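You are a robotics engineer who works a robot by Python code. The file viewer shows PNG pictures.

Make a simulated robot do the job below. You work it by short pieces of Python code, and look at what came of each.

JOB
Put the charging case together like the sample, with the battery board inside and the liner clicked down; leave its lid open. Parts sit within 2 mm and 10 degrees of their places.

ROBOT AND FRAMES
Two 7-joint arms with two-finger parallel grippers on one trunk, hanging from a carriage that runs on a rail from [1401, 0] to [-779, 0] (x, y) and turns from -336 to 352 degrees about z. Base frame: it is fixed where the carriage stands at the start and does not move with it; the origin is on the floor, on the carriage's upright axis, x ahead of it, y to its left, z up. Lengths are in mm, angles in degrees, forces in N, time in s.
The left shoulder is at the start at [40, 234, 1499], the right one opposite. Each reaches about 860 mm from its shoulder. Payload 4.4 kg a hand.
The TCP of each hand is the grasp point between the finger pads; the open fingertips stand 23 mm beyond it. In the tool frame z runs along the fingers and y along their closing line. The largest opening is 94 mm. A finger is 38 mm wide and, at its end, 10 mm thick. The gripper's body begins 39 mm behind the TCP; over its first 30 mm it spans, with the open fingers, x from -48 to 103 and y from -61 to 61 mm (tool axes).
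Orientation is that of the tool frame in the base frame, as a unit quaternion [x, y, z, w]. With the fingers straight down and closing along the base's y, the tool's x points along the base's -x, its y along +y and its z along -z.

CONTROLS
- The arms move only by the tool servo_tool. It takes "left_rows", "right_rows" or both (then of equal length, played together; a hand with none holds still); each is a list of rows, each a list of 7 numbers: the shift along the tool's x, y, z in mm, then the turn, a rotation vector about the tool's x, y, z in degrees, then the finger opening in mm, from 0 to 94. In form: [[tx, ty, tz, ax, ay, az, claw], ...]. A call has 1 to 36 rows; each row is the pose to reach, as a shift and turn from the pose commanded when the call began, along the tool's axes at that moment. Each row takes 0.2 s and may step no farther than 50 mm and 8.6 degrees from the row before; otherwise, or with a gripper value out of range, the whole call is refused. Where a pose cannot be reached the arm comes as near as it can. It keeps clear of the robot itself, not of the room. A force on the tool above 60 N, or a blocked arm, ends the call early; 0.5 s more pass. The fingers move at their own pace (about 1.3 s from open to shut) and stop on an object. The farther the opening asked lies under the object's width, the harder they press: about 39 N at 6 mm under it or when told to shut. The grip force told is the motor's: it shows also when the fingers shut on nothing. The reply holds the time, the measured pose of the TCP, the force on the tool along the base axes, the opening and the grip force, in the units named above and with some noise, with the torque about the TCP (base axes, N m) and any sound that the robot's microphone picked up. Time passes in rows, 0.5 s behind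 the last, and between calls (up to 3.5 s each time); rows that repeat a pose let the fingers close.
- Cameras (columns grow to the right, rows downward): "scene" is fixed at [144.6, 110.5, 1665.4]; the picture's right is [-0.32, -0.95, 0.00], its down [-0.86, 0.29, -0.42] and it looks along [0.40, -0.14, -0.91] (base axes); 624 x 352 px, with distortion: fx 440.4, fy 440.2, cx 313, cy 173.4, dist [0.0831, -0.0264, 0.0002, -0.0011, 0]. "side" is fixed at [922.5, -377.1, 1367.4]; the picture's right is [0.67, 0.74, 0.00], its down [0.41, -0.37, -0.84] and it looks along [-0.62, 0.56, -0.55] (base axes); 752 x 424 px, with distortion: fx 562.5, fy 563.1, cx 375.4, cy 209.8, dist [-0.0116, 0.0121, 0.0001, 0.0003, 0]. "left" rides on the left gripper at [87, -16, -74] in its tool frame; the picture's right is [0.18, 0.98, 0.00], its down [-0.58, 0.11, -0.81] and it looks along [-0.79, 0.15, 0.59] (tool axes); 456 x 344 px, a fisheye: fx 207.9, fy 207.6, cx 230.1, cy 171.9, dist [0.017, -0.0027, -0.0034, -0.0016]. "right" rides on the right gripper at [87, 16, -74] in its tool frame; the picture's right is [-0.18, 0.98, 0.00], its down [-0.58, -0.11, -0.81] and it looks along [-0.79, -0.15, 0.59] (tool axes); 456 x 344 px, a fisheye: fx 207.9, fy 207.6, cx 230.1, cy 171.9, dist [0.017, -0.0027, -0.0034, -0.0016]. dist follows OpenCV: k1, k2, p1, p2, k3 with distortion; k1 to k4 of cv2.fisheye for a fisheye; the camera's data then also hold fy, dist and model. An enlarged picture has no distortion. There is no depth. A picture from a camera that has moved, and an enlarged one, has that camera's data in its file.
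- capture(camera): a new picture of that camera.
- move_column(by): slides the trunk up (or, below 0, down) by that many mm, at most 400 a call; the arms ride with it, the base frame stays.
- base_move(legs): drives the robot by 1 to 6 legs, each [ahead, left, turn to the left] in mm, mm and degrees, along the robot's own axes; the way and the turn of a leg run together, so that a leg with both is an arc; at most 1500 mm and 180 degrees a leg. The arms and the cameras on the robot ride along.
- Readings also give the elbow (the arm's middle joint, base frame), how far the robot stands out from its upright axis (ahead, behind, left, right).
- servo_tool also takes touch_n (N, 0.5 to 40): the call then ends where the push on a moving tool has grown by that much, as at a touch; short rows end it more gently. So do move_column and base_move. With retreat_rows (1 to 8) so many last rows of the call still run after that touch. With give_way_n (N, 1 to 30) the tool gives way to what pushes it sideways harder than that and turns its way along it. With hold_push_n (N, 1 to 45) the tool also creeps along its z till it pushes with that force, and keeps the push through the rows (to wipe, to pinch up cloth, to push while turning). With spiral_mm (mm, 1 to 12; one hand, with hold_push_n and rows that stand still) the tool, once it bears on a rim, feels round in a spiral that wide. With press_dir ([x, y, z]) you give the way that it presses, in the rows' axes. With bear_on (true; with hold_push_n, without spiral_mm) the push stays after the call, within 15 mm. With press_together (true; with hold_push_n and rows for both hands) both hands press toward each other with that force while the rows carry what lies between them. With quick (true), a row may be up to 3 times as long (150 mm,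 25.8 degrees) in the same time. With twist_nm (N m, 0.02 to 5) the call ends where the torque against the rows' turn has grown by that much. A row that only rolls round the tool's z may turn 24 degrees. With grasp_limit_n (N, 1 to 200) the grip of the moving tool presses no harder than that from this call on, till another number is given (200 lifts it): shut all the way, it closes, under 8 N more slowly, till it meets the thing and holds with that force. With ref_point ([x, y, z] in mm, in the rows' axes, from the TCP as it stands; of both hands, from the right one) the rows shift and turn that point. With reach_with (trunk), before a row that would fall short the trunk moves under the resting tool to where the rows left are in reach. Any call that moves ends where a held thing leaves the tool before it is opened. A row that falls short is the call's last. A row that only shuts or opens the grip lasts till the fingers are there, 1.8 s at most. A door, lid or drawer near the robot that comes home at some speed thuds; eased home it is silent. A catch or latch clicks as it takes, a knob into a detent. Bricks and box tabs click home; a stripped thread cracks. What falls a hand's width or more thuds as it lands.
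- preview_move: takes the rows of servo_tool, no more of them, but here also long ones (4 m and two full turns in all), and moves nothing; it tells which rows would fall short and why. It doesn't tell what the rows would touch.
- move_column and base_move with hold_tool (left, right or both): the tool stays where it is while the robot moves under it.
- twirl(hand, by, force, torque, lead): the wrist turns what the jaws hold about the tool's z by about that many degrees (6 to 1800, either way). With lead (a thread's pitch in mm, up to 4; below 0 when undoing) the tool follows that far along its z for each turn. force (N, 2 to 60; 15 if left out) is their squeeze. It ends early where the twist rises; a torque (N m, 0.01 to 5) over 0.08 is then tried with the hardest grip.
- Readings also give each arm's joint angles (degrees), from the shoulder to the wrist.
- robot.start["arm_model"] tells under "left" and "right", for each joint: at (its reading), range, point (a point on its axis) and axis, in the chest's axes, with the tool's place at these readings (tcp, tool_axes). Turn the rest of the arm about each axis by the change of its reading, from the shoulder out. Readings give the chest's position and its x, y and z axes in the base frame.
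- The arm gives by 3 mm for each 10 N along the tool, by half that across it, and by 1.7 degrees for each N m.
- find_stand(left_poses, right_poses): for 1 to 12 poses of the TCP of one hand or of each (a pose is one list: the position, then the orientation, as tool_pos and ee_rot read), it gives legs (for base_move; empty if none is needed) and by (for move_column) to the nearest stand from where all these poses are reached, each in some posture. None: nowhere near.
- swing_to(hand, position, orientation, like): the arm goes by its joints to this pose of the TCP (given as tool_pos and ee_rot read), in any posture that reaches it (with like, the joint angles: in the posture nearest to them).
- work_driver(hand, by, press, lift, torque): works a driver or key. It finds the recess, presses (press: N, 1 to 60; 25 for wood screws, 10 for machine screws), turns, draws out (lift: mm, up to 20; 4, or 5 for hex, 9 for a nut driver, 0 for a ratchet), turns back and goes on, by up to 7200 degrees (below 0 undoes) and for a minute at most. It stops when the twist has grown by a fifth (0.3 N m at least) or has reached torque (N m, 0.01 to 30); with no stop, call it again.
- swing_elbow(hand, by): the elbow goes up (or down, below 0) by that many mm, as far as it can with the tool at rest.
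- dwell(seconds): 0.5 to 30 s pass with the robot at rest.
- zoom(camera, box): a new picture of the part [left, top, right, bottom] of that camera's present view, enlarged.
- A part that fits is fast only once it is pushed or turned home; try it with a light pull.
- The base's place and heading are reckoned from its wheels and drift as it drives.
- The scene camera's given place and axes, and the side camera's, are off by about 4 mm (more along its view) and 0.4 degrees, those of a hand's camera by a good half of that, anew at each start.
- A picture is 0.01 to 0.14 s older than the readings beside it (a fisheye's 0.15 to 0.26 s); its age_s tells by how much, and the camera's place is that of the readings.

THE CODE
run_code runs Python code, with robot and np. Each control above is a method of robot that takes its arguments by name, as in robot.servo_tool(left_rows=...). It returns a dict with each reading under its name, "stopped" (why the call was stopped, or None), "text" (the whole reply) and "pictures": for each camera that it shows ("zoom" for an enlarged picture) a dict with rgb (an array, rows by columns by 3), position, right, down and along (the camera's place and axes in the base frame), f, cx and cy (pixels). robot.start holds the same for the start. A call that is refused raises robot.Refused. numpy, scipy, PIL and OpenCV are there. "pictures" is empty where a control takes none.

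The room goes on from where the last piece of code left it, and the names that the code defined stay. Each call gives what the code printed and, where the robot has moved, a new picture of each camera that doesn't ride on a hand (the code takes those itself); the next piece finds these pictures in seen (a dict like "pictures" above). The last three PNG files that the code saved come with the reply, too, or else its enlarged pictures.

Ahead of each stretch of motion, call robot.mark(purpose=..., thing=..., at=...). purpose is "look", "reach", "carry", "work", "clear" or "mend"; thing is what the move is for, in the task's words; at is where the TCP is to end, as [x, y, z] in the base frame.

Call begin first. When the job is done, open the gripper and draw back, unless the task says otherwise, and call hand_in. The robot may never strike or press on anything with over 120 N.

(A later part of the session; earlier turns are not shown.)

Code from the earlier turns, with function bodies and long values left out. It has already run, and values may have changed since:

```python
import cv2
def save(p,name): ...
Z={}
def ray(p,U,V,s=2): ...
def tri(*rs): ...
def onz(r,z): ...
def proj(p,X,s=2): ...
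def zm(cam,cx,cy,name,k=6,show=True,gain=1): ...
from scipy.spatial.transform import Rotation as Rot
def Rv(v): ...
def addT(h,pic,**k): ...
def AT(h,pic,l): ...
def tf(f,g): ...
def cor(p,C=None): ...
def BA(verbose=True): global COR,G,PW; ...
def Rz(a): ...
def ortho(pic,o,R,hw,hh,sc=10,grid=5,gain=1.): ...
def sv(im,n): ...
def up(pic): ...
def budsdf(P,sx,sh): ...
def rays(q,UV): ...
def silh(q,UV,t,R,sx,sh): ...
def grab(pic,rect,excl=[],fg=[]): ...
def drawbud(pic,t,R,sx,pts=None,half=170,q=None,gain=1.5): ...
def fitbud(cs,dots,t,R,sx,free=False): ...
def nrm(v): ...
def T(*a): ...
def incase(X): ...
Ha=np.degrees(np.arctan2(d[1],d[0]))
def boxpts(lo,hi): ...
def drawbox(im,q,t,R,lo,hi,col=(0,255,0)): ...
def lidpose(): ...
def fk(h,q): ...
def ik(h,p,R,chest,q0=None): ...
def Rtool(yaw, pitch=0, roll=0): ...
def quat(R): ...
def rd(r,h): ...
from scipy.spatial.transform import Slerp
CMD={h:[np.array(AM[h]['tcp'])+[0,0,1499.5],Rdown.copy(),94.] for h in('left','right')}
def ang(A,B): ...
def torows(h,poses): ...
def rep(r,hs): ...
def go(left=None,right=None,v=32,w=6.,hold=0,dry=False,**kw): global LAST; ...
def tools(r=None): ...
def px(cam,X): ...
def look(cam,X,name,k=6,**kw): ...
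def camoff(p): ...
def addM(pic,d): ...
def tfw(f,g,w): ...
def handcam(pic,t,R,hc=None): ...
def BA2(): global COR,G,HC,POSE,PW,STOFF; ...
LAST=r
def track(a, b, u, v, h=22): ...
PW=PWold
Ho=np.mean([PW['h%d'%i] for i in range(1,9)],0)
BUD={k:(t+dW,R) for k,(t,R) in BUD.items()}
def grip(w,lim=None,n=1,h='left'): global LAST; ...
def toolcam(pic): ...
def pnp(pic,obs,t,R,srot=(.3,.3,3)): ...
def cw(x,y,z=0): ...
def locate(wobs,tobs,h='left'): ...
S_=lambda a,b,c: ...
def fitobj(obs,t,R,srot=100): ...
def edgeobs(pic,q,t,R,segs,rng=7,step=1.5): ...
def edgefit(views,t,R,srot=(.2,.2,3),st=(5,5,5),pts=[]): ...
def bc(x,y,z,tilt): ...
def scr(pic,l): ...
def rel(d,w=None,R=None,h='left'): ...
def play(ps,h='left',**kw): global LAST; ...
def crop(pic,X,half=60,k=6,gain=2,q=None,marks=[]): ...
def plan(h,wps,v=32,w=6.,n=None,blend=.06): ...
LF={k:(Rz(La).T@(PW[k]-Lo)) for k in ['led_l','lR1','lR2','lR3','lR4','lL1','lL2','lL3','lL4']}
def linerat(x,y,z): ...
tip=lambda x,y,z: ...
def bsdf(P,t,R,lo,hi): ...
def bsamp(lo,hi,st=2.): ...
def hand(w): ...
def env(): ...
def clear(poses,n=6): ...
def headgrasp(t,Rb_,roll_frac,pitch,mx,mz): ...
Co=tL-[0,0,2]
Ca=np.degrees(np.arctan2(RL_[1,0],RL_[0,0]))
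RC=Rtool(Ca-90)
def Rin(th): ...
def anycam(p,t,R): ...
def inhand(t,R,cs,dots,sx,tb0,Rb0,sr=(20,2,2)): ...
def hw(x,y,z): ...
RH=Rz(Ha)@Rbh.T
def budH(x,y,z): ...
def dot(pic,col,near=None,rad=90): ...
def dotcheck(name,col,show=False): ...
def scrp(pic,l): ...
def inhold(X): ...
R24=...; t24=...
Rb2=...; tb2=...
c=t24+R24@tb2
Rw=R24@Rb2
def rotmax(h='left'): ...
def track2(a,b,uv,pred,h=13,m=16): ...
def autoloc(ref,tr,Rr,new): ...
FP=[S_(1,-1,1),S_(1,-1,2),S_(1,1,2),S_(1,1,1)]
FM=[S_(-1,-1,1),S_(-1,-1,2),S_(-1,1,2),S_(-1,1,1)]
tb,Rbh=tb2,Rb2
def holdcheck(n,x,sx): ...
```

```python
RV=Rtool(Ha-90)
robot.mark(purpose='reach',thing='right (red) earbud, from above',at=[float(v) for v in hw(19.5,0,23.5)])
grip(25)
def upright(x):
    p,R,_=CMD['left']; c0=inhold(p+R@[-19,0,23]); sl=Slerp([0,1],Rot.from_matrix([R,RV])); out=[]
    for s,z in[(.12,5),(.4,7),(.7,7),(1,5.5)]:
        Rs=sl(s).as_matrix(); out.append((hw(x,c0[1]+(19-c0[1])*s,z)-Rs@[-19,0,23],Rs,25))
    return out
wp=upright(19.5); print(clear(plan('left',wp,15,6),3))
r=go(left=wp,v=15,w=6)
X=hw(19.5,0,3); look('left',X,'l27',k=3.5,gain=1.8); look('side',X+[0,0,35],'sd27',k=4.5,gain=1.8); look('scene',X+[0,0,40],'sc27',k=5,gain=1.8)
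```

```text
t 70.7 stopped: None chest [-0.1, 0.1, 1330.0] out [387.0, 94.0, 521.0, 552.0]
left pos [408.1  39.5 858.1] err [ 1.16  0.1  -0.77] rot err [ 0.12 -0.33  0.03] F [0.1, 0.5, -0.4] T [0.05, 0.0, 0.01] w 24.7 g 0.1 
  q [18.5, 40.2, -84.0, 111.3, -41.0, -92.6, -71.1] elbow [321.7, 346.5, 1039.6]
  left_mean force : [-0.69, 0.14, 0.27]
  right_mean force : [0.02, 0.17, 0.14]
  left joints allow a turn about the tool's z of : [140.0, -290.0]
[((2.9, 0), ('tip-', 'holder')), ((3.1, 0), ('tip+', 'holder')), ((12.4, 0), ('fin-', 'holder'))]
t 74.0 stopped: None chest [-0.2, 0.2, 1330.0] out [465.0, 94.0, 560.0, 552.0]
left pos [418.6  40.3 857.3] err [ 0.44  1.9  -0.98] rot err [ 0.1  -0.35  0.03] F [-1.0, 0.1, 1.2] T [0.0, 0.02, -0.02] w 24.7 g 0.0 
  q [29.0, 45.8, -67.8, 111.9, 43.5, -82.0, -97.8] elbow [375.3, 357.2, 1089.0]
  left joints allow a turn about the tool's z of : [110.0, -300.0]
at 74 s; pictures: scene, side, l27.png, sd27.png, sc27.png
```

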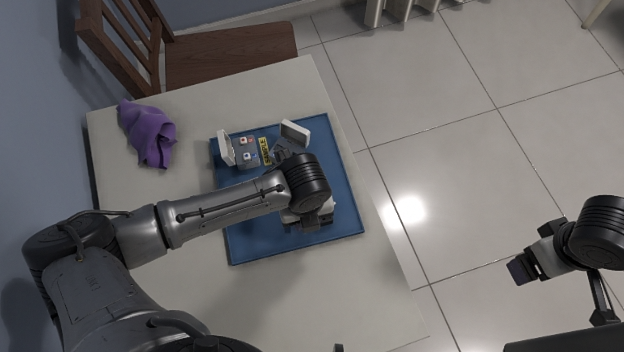

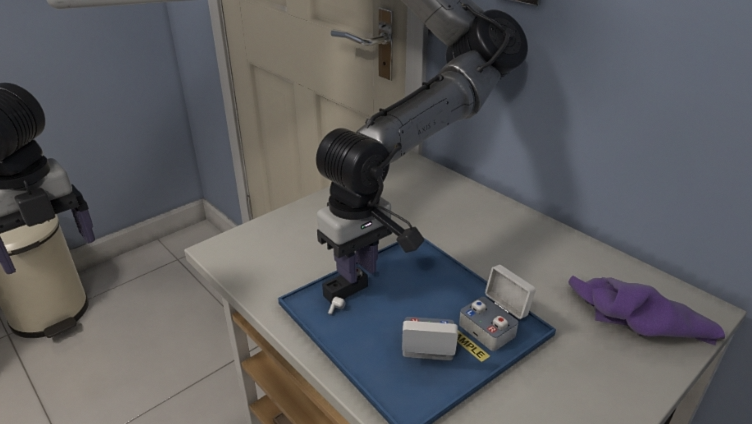

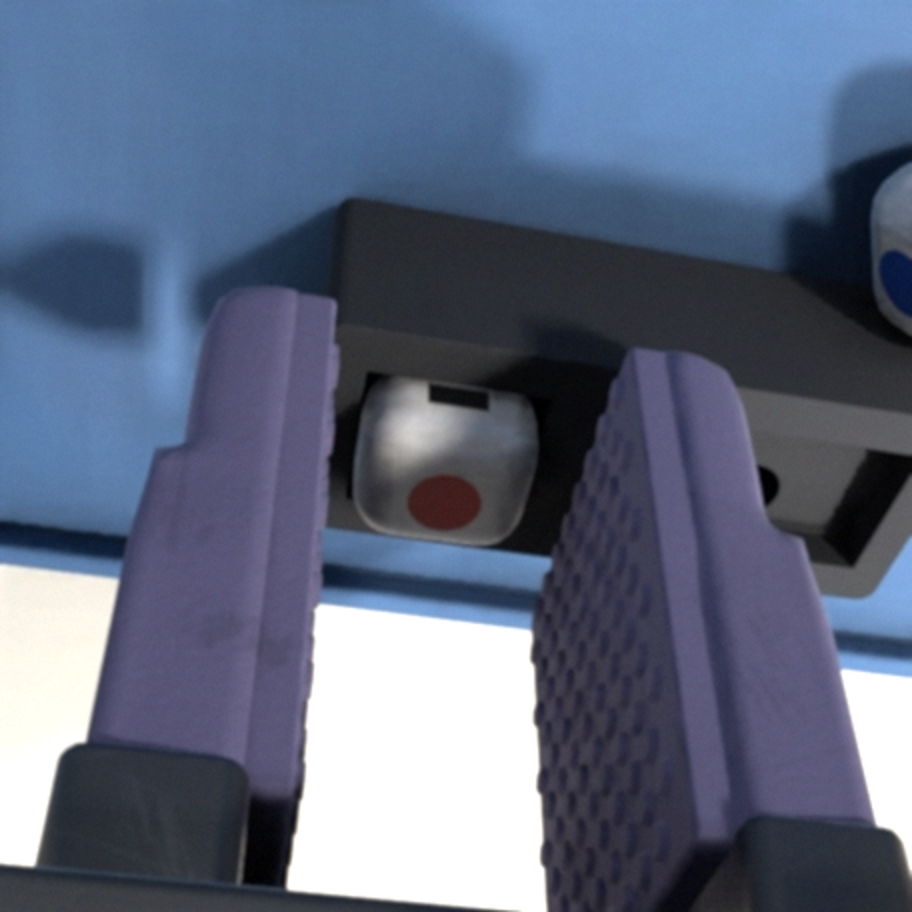

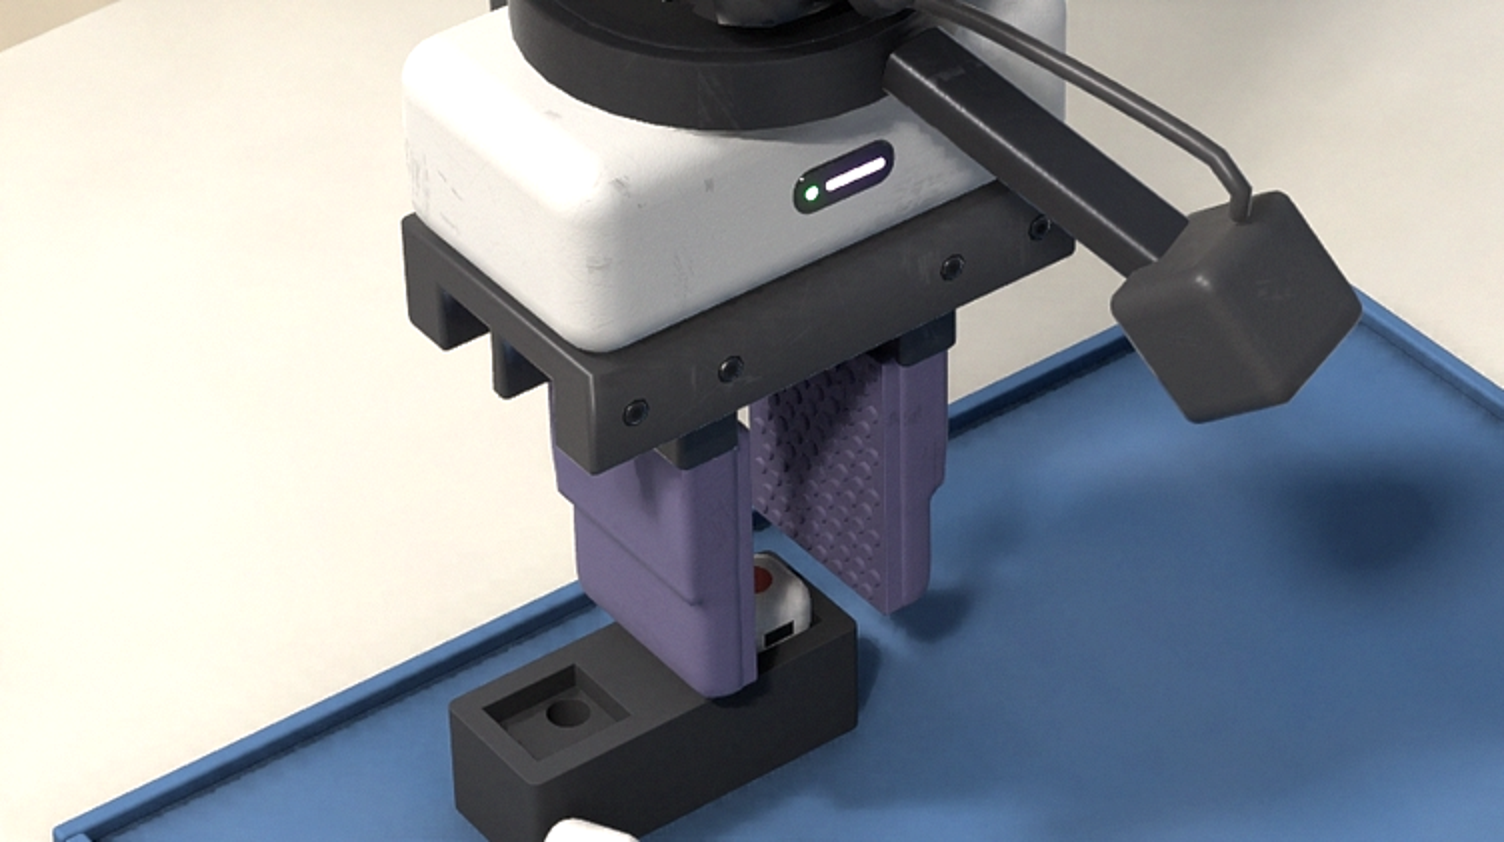

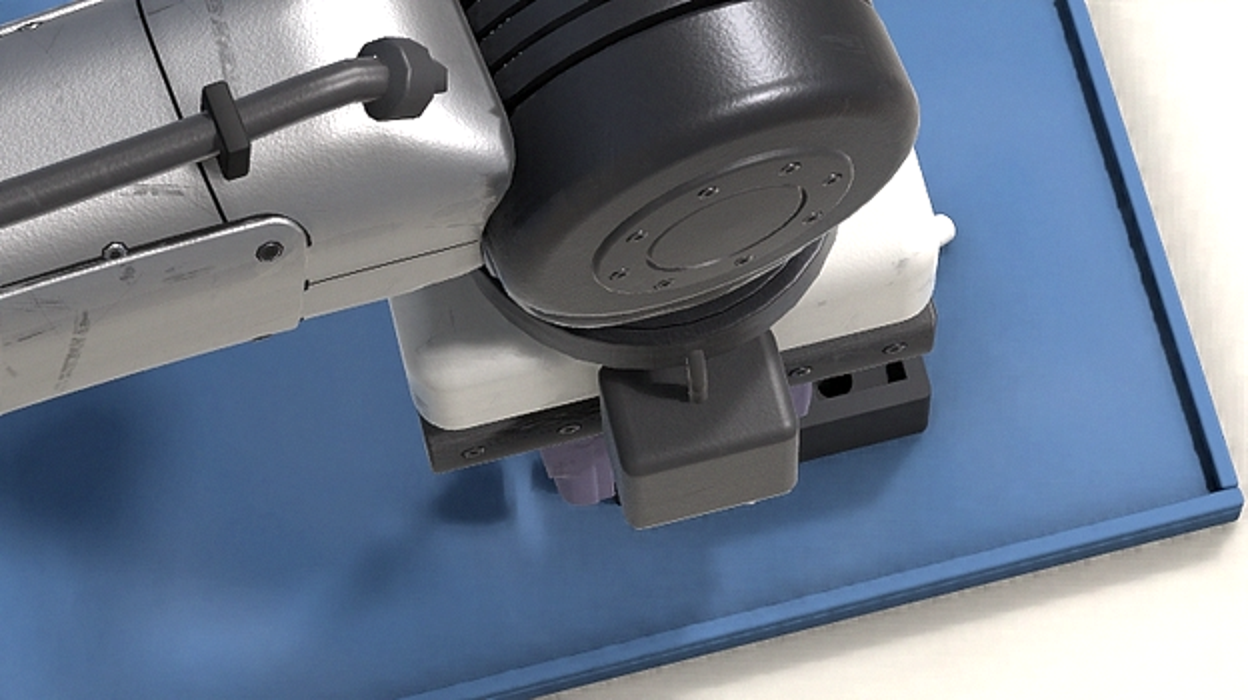

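```python
t27,R27=locate([],scrp('sd27',[(1040,227),(952,267),(731,369),(636,412)])+scr('sc27',[(473,453),(570,429),(800,372),(895,348)])); print(inhold(t27))
r=play([(hw(19.2,0,23+z),RV,25) for z in(4.2,2.8,1.8,1.2,1.0)],touch_n=4)
grip(0,12,2)
def holdcheckV(n,x):
    X=hw(x,0,3); look('left',X,'l%d'%n,k=4,gain=1.8); look('side',X+[0,0,35],'sd%d'%n,k=4.5,gain=1.8); look('scene',X+[0,0,40],'sc%d'%n,k=5,show=False)
    t,R=autoloc([('sd27',FP),('sc27',FM)],t27,R27,['sd%d'%n,'sc%d'%n]); print('tips',inhold(t+R@[0,0,23])); return t,R
t28,R28=holdcheckV(28,19.5)
```

```text
res [ 0.8  0.   0.8  0.2 -0.  -0.4 -0.4  0.1  0.4 -0.3 -0.3  0.   0.7  0.1  0.4  0.6 -0.3  0.5  0.3 -0.1  0.   0.4]
tool [417.95  39.39 857.62] minus cmd [-0.2   0.99 -0.66] rot [ 0.09 -0.35  0.1 ]
[20.47  0.28 27.84]
t 75.3 stopped: None chest [-0.0, 0.2, 1330.0] out [466.0, 94.0, 558.0, 552.0]
left pos [418.6  38.1 854.3] err [0.47 0.   0.52] rot err [ 0.1  -0.35  0.03] F [-0.4, 0.8, 1.8] T [-0.07, 0.03, -0.01] w 24.9 g 0.0 
  q [28.8, 45.4, -67.9, 111.0, 43.2, -81.5, -98.0] elbow [374.9, 353.4, 1085.8]
  left joints allow a turn about the tool's z of : [110.0, -300.0]
t 76.7 stopped: None chest [-0.1, 0.1, 1330.0] out [466.0, 94.0, 558.0, 552.0]
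left pos [418.6  38.  854.3] err [ 0.47 -0.1   0.52] rot err [-0.01 -0.34  0.03] F [0.3, 0.3, 0.0] T [0.03, 0.01, -0.03] w 16.7 g 10.6 
  q [28.8, 45.5, -67.9, 111.0, 43.3, -81.4, -98.1] elbow [374.9, 353.4, 1085.8]
  left_mean force : [-0.21, -0.1, 0.45]
  right_mean force : [-0.06, 0.29, -0.06]
  left joints allow a turn about the tool's z of : [110.0, -300.0]
n 8
res [ 0.1 -0.1 -0.3  0.1 -0.6  0.4 -0.  -0.5 -0.1 -0.1 -0.8  0.3  0.3 -0.1 -0.1 -0.3  0.4  1.5 -1.3  0.   0.   0.4]
tool [418.66  38.1  853.01] minus cmd [ 0.52  0.01 -0.77] rot [-0.01 -0.34  0.09]
tips [19.25 -0.66  0.23]
at 77 s; pictures: scene, side, l28.png, sd28.png
```

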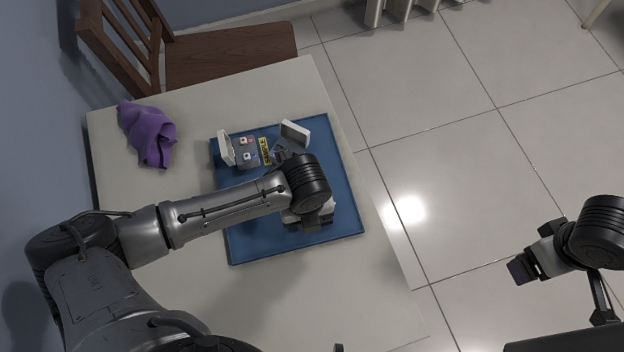

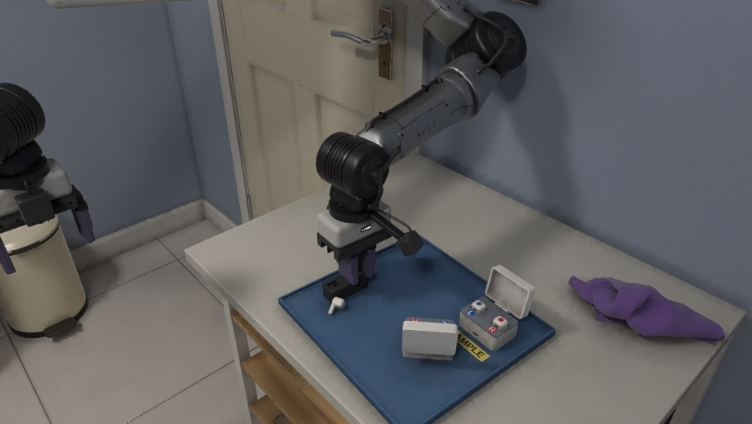

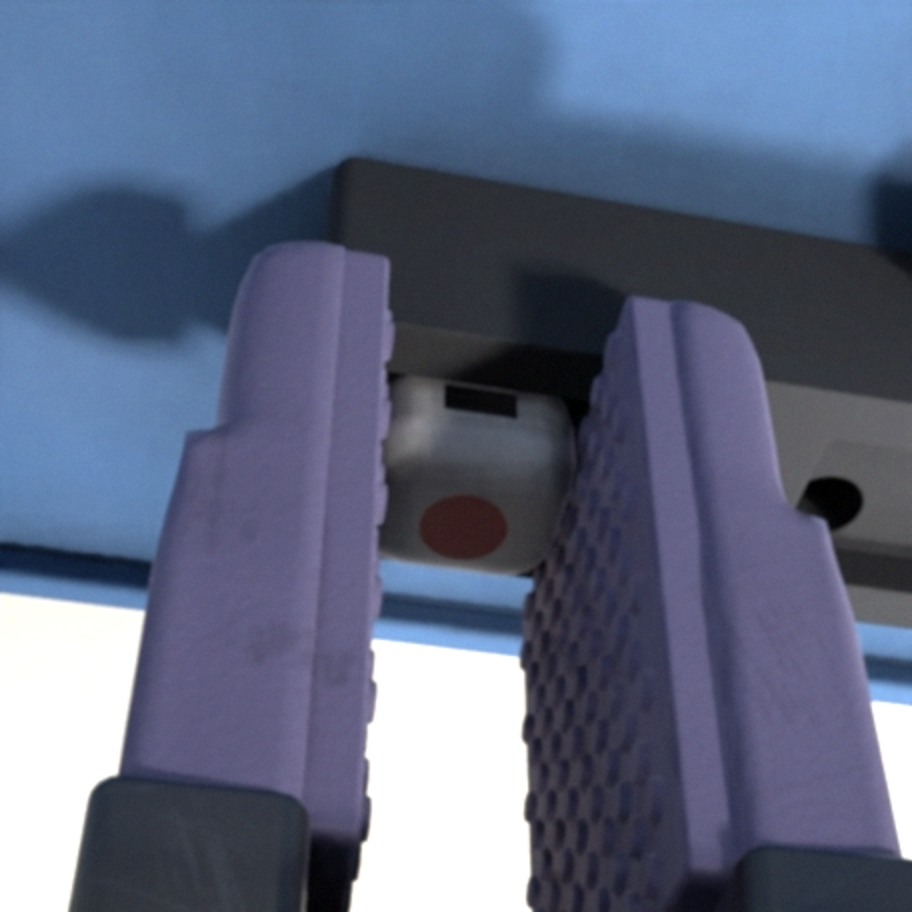

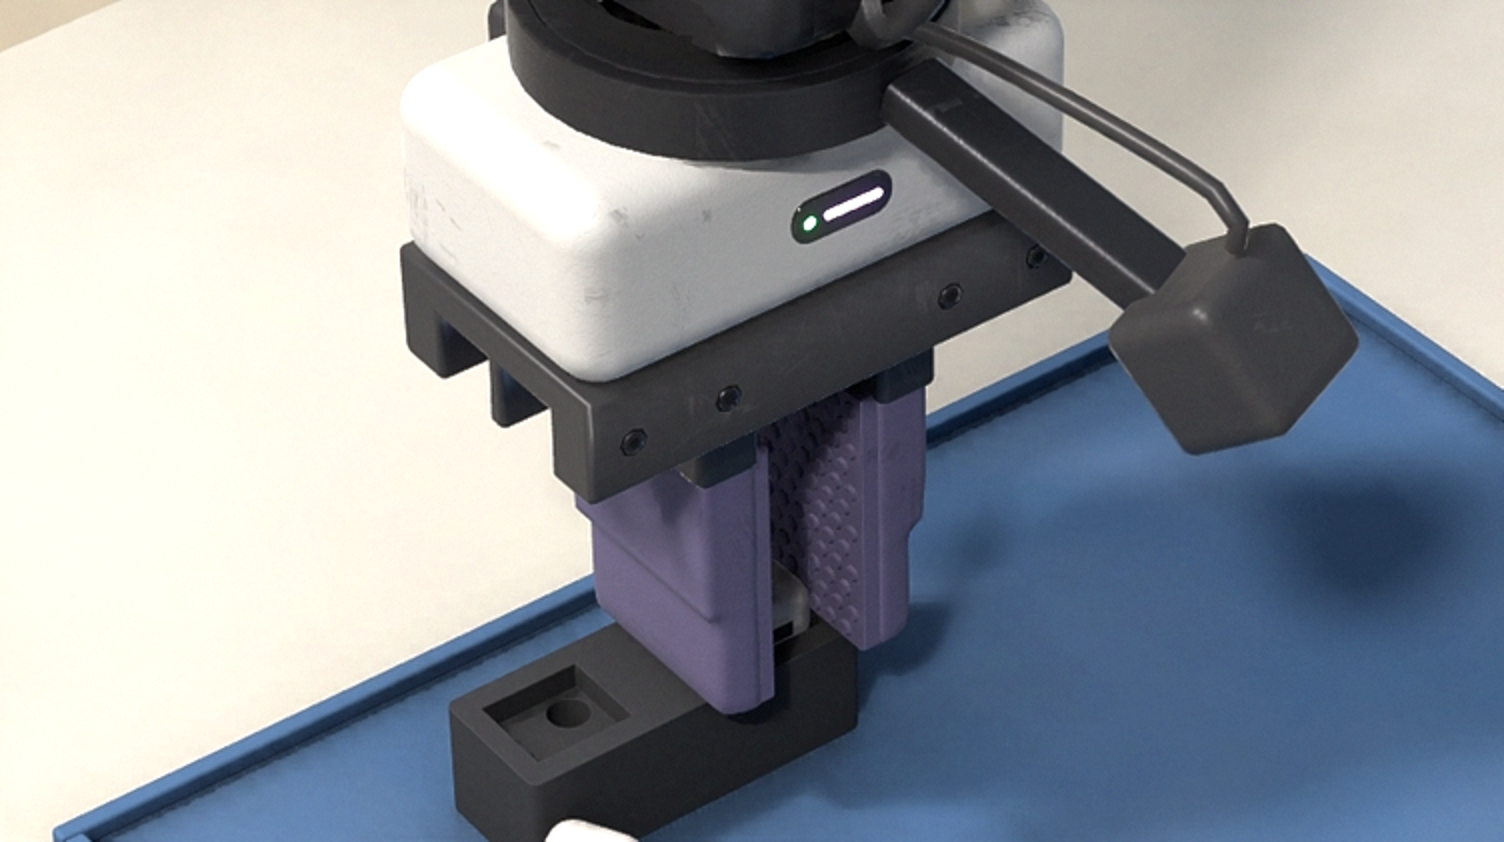

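```python
tb=np.array([-.7,0,21.7]); Rbh=Rin(0)
dotcheck('l28b','r')
def budC(x,y,z): return cw(x,y,z+2)-RC@tb   # z: head centre over the liner's top
robot.mark(purpose='carry',thing='right (red) earbud',at=[float(v) for v in budC(19.5,0,1.8)])
r=go(left=[rel([0,0,24])],v=8)
def tocase(x):
    p=CMD['left'][0]
    return [(p+[12,-4,12],Rtool(8),0),(budC(x+6,-22,44),Rtool(Ca+270-8),0),(budC(x,-2,36),RC,0),(budC(x,0,26),RC,0)]
if not r['stopped'] and dotcheck('l29','r',True)<1:
    wp=tocase(19.5); c=clear(plan('left',wp,20,7.5),3); print(c)
    if c[0][0][0]>3:
        r=go(left=wp,v=20,w=7.5,hold=2)
        X=cw(19.5,0,15); look('left',X,'l30',k=3.6,gain=1.5); look('side',Co+[0,0,70],'sd30',k=4,gain=1.5); look('scene',Co+[0,0,30],'sc30',k=6,gain=1.5)
```

```text
dot shift [0.22 0.12 0.19] 5713
t 78.4 stopped: None chest [-0.1, 0.1, 1330.0] out [465.0, 94.0, 563.0, 552.0]
left pos [418.9  38.3 876.2] err [ 0.77  0.2  -1.58] rot err [-0.01 -0.34  0.03] F [-0.3, -0.1, 1.1] T [0.01, -0.01, -0.01] w 16.7 g 11.2 
  q [30.0, 46.5, -67.1, 114.4, 44.8, -84.1, -97.0] elbow [381.1, 358.7, 1094.7]
  left joints allow a turn about the tool's z of : [90.0, -300.0]
dot shift [0.21 0.13 0.18] 5718
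[((11.5, 21), ('tip+', 'lid')), ((11.5, 21), ('tip-', 'lid')), ((15.3, 21), ('fin+', 'lid'))]
t 83.4 stopped: None chest [-0.1, 0.1, 1330.0] out [549.0, 94.0, 489.0, 552.0]
left pos [560.3  20.  880.1] err [ 1.12  1.33 -1.29] rot err [ 0.28 -0.5   0.  ] F [-0.2, -0.2, -0.6] T [0.01, -0.04, -0.02] w 16.7 g 10.2 
  q [25.3, 30.0, -35.7, 90.4, 37.6, -95.0, 8.2] elbow [358.2, 278.2, 1035.2]
  left_mean force : [-0.06, -0.2, -0.39]
  right_mean force : [-0.17, -0.04, -0.2]
  left joints allow a turn about the tool's z of : [200.0, -210.0]
at 83 s; pictures: scene, side, l30.png, sd30.png, sc30.png
```

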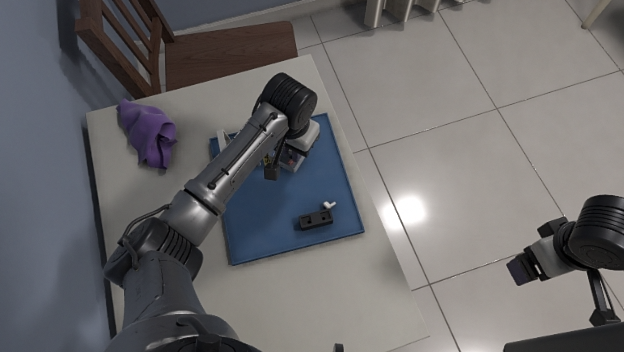

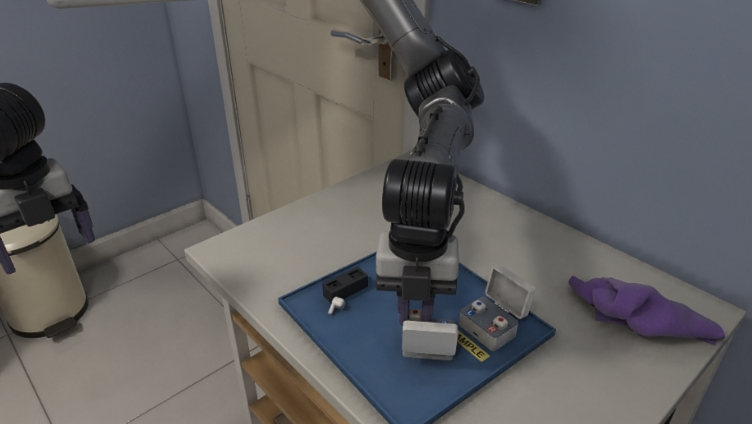

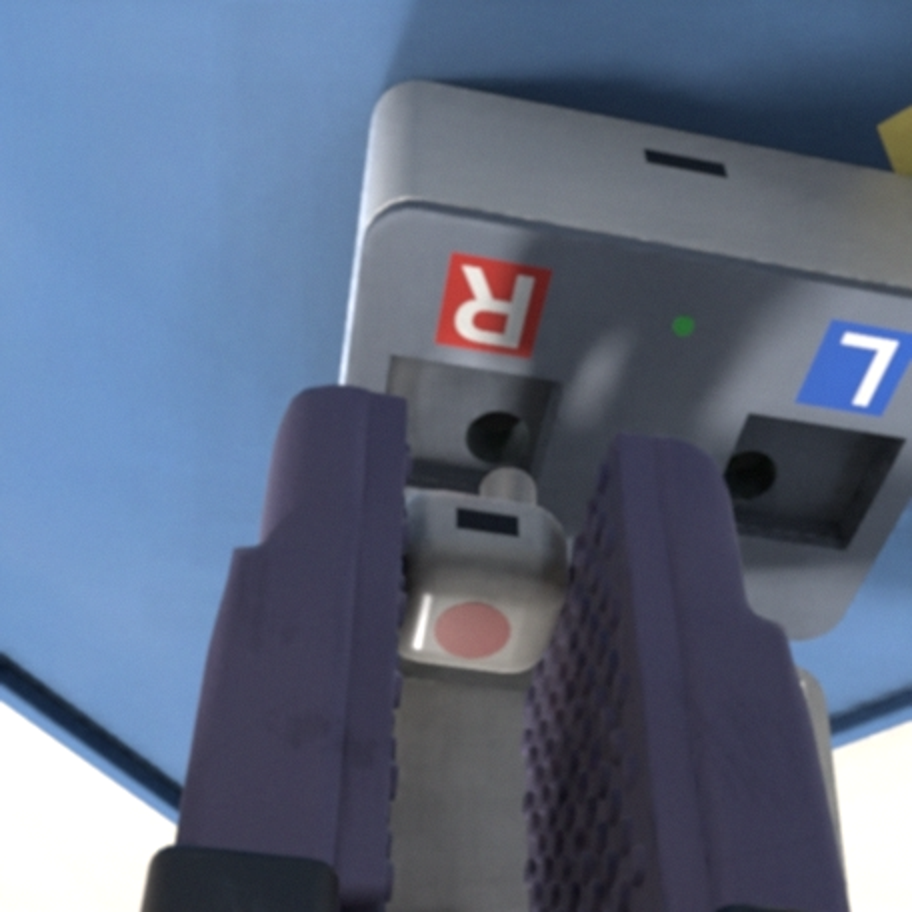

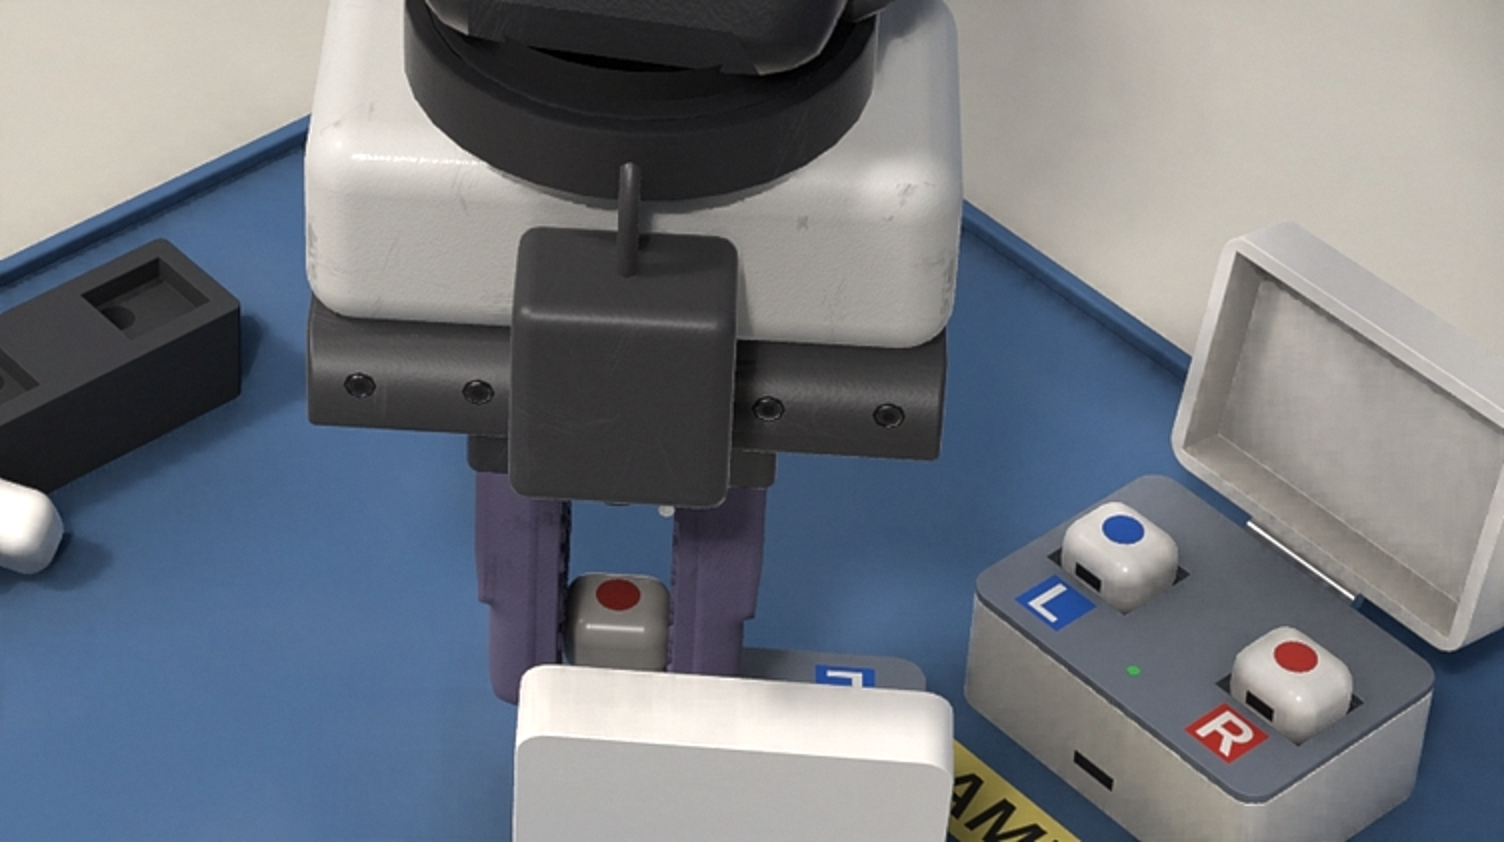

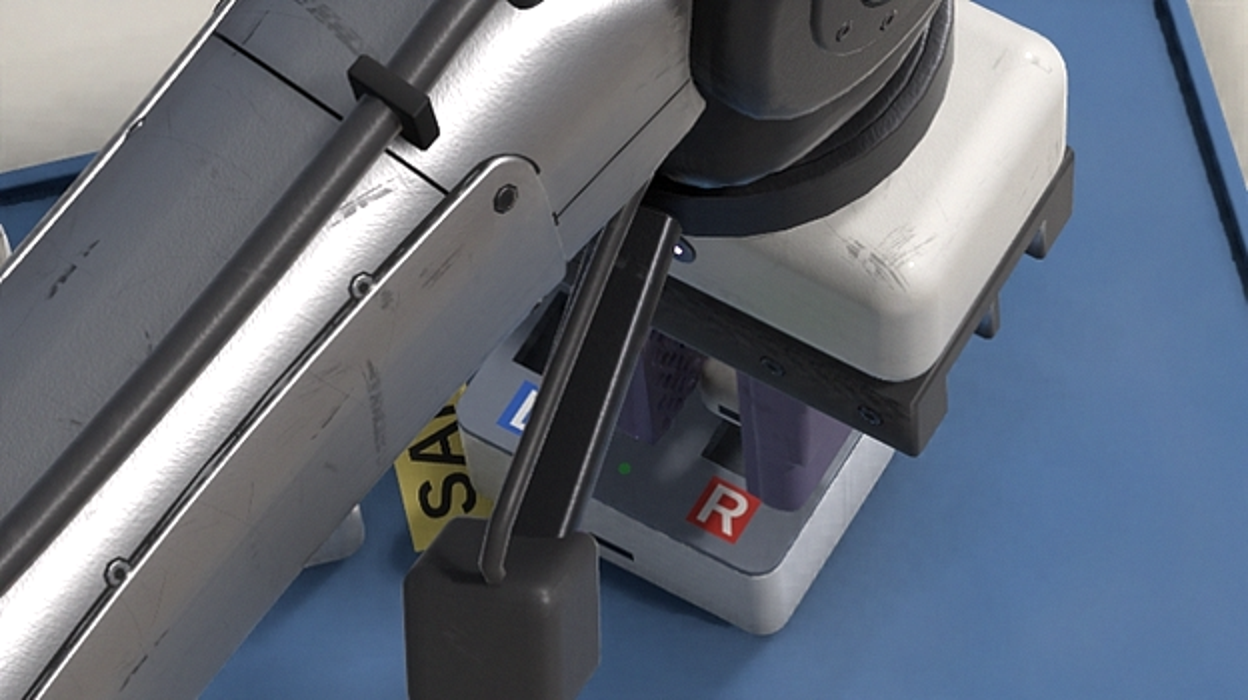

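```python
lw=lambda k: cw(*(np.array(LF[k])+[0,0,2]))
t30,R30=locate([('l30',lw(k),uv) for k,uv in dict(led_l=(683,326),lR2=(390,355),lR3=(563,383),lL2=(749,414),lL3=(906,439),lL4=(845,549)).items()],scr('sd30',[(359,385),(478,392),(768,409),(888,416)])+scrp('sc30',[(869,414),(771,366)]))
tb2,Rb2=inhand(t30,R30,[('l30',[(480,488),(490,472),(508,466),(528,474),(537,493),(430,489),(550,511),(420,663),(490,672)])],[('l30',472,630),('sd30',618,594)],-1,tb,Rbh,sr=(5,3,2))
c=t30+R30@tb2; Rw=R30@Rb2
print('head',incase(c)-[0,0,2],'stem tip',incase(c+Rw@[-4.5,3.4,-20])-[0,0,2],np.degrees(Rot.from_matrix(Rz(Ca).T@Rw).as_rotvec()))
print('hole by hand cam',incase(onz(ray(handcam('l30',t30,R30),498,437),Co[2]-3)))
```

```text
res [-0.4  0.3  0.2  0.3 -0.   0.  -0.6 -0.9  0.3 -0.6  0.4  0.8  0.2 -0.1  0.  -0.1  0.2 -0.   0.9  0.1  0.9  0.7  0.8 -0.1 -0.9  0.8 -0.2 -0.3  0.3 -0.4]
tool [559.    19.34 879.85] minus cmd [-0.18  0.67 -1.54] rot [ 0.24 -0.45 -0.06]
res [ 0.3  0.2  0.1 -0.4  0.9  1.8  2.2  1.9  1.8 -0.1  0.2 -0.2 -0.  -0.2 -0.2  0.3  0.3 -0.1  0.1  0.1  0.1] 
x [ 0.56  0.1  -0.24  0.27  0.18  0.14]
head [18.9  -1.13 24.7 ] stem tip [14.16  2.4   4.78] [0.4  0.68 0.08]
hole by hand cam [14.88  3.37 -3.  ]
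at 83 s; pictures: none, as the robot has not moved
```

```python
def casecheck(n,x,sx):
    X=cw(x,0,8); look('left',X,'l%d'%n,k=3.6,gain=1.5); look('side',Co+[0,0,60],'sd%d'%n,k=4,show=False); look('scene',Co+[0,0,30],'sc%d'%n,k=6,gain=1.5)
    t,R=autoloc([('sd30',FM),('sc30',FP[:2])],t30,R30,['sd%d'%n,'sc%d'%n]); c=t+R@tb2; s=incase(c+R@Rb2@[4.5*sx,3.4,-20])-[0,0,2]; print('head',incase(c)-[0,0,2],'stem tip',s); return s
x,y=20.05,.75
r=play([(budC(x,y,z),RC,0) for z in[24.5,22.5,20.5,19.2,18.6,18.5]])
s=casecheck(31,19.5,-1); e=s[:2]-[14.9,3.4]
if np.linalg.norm(e)<1.3:
    x,y=np.array([x,y])-.6*e
    r=play([(budC(x,y,z),RC,0) for z in[18,17.2,16.3,15.3,14,12.2,10.2,8.2,6.4,5,4,3.4]],touch_n=4)
    s=casecheck(32,19.5,-1)
```

```text
t 84.9 stopped: None chest [-0.1, 0.2, 1330.0] out [549.0, 94.0, 487.0, 552.0]
left pos [559.2  17.8 872.6] err [-0.08  0.05 -1.29] rot err [ 0.28 -0.5  -0.1 ] F [-0.5, 0.2, -0.1] T [-0.03, 0.04, 0.01] w 16.7 g 10.4 
  q [25.1, 29.6, -36.0, 89.2, 37.2, -94.0, 7.9] elbow [360.4, 278.6, 1036.1]
  left joints allow a turn about the tool's z of : [200.0, -210.0]
n 5
res [ 0.1  0.   0.   0.1  0.1 -0.  -0.  -0.1  0.3  0.   0.2  1.5  0.1 -0.1  0.1 -0.2]
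tool [558.99  17.85 872.66] minus cmd [-0.29  0.1  -1.23] rot [ 0.26 -0.49 -0.14]
head [19.9  -0.03 17.51] stem tip [15.15  3.51 -2.41]
t 87.6 stopped: None chest [-0.1, 0.1, 1330.0] out [550.0, 94.0, 484.0, 552.0]
left pos [559.5  20.2 858.1] err [ 0.16  2.3  -0.69] rot err [ 0.28 -0.5  -0.1 ] F [0.8, -1.0, 1.1] T [-0.04, -0.03, 0.02] w 16.7 g 10.7 
  q [24.7, 29.2, -36.4, 87.0, 36.6, -91.9, 7.0] elbow [354.8, 275.3, 1031.8]
  left joints allow a turn about the tool's z of : [200.0, -210.0]
n 6
res [-0.1  0.  -0.1 -0.  -0.  -0.  -0.1  0.  -0.   0.  -0.1 -0.1  0.9  0.8 -0.1 -0.1  0.1  0.2]
tool [560.09  19.53 857.98] minus cmd [ 0.75  1.63 -0.82] rot [ 0.27 -0.49 -0.08]
head [17.95 -0.54  2.83] stem tip [ 13.2    3.   -17.09]
at 88 s; pictures: scene, side, sc31.png, l32.png, sc32.png
```

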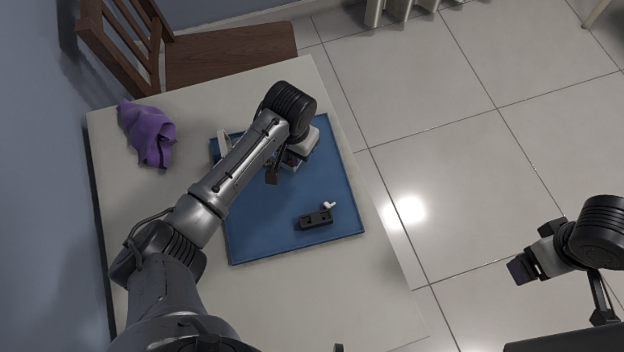

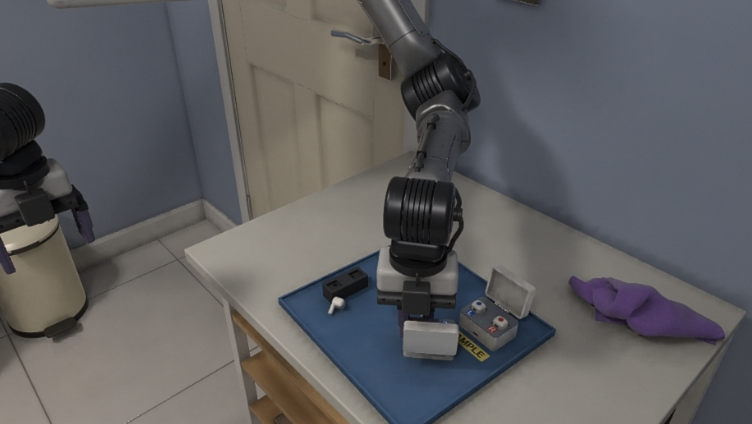

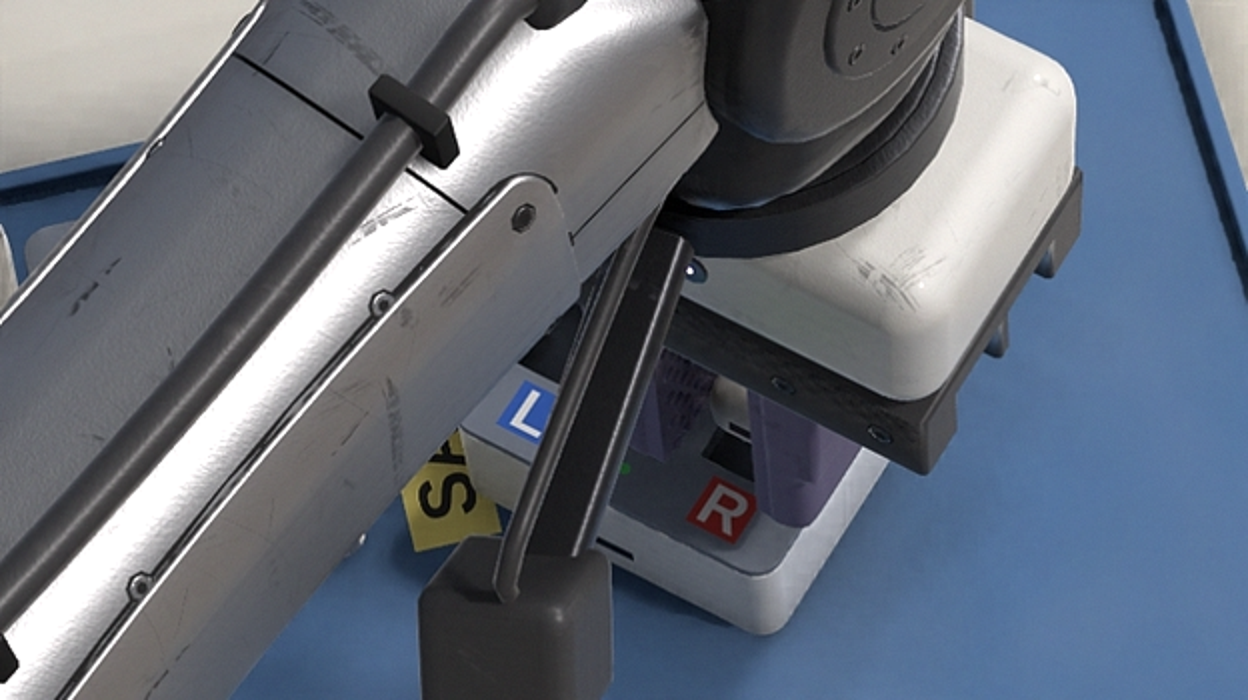

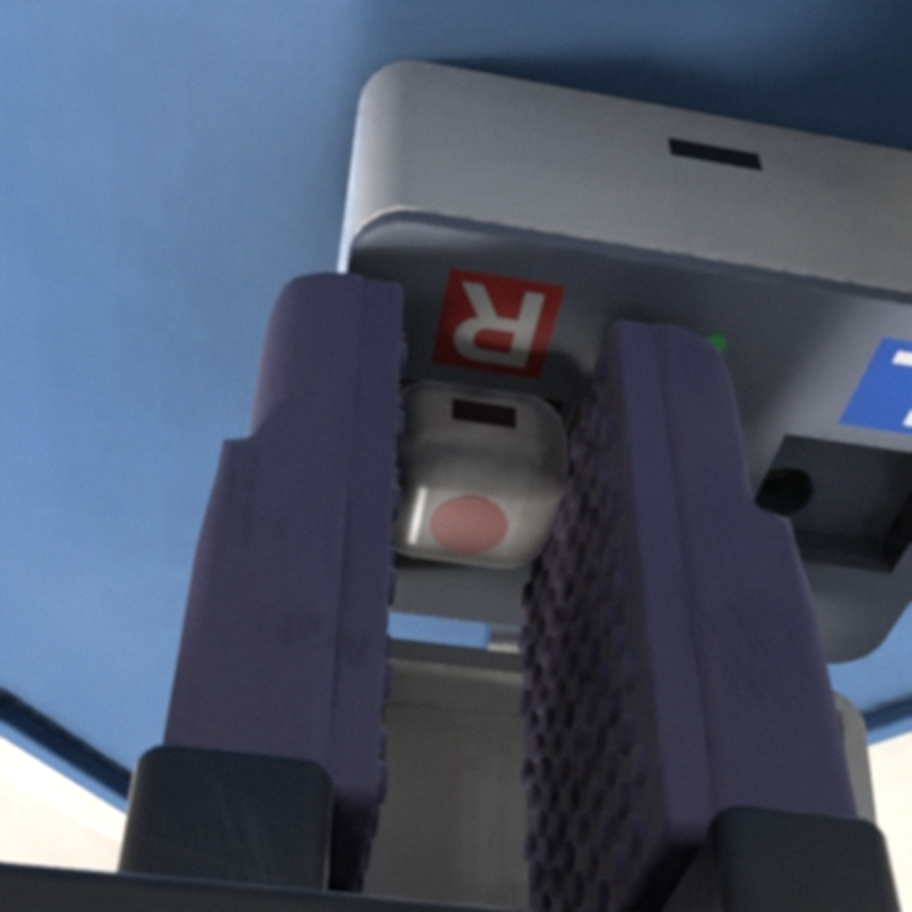

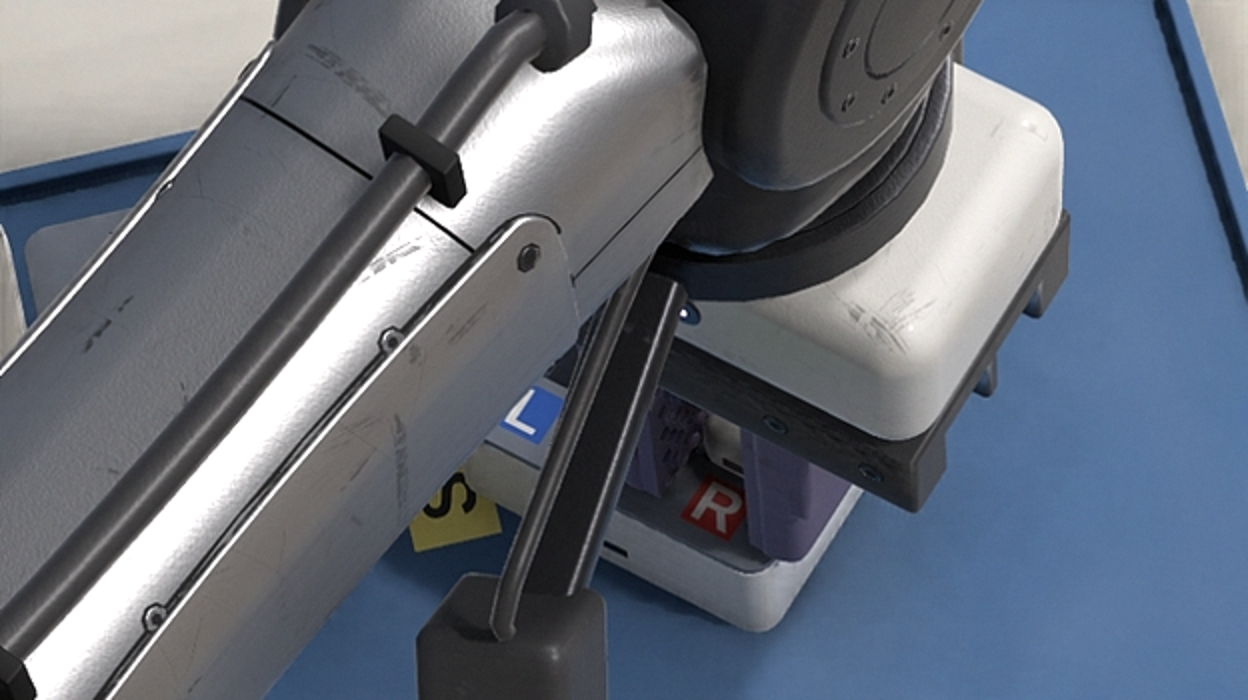

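```python
robot.mark(purpose='clear',thing='right (red) earbud',at=[float(v) for v in budC(19.5,0,25)])
grip(24)
look('left',cw(19.5,0,5),'l33',k=3.6,gain=1.5)
tLb,RLb=BUD['L']; az=np.degrees(np.arctan2(RLb[1,2],RLb[0,2])); Rs=Rtool(az)
mid=tLb+RLb@[4.5,3.4,-14]; ps_=tLb-Rs[:,0]*(10.3+19)+Rs[:,1]*((mid-tLb)@Rs[:,1]); ps_[2]=809.3+23
p=CMD['left'][0]
wp=[(p+[-1,1,24],RC,24),(ps_+[8,0,45],Rs,18),(ps_+[0,0,12],Rs,17)]
c=clear(plan('left',wp,22)[1:]+[(ps_,Rs,17)],6); print(az,ps_,c)
robot.mark(purpose='reach',thing='left (blue) earbud, by its stem',at=[float(v) for v in ps_])
r=go(left=wp,v=22,hold=1)
look('left',tLb,'l34',k=3.6,gain=1.6); look('side',tLb+[15,-15,35],'sd34',k=4,gain=1.6); look('scene',Co,'sc34',k=6,gain=1.3)
```

```text
t 88.2 stopped: None chest [-0.1, 0.1, 1330.0] out [549.0, 94.0, 484.0, 552.0]
left pos [559.4  20.3 858. ] err [ 0.06  2.4  -0.79] rot err [-0.08 -0.47 -0.1 ] F [0.6, -1.5, 0.8] T [-0.01, 0.01, -0.01] w 23.8 g 0.1 
  q [24.6, 29.2, -36.1, 87.1, 37.0, -91.6, 6.8] elbow [355.5, 278.0, 1031.7]
  left_mean force : [0.1, 0.02, -0.26]
  right_mean force : [0.29, 0.26, -0.16]
  left joints allow a turn about the tool's z of : [200.0, -210.0]
113.66679533294489 [445.35 -39.78 832.3 ] [((1.7, 11), ('tip+', 'floor')), ((1.7, 11), ('tip-', 'floor')), ((5.4, 11), ('tip-', 'rimy')), ((11.2, 10), ('tip-', 'holder')), ((11.2, 11), ('fin-', 'holder')), ((12.7, 0), ('tip+', 'lid'))]
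t 91.0 stopped: None chest [-0.1, 0.1, 1330.0] out [474.0, 94.0, 458.0, 552.0]
left pos [445.8 -39.4 842.8] err [ 0.45  0.38 -1.5 ] rot err [ 0.07 -0.32  0.16] F [0.2, -0.4, 0.0] T [0.0, -0.01, -0.01] w 17.7 g 0.0 
  q [20.0, 25.7, -46.7, 98.5, 31.7, -93.6, 4.7] elbow [324.5, 261.0, 1009.3]
  left joints allow a turn about the tool's z of : [220.0, -170.0]
at 91 s; pictures: scene, side, l34.png, sd34.png, sc34.png
```

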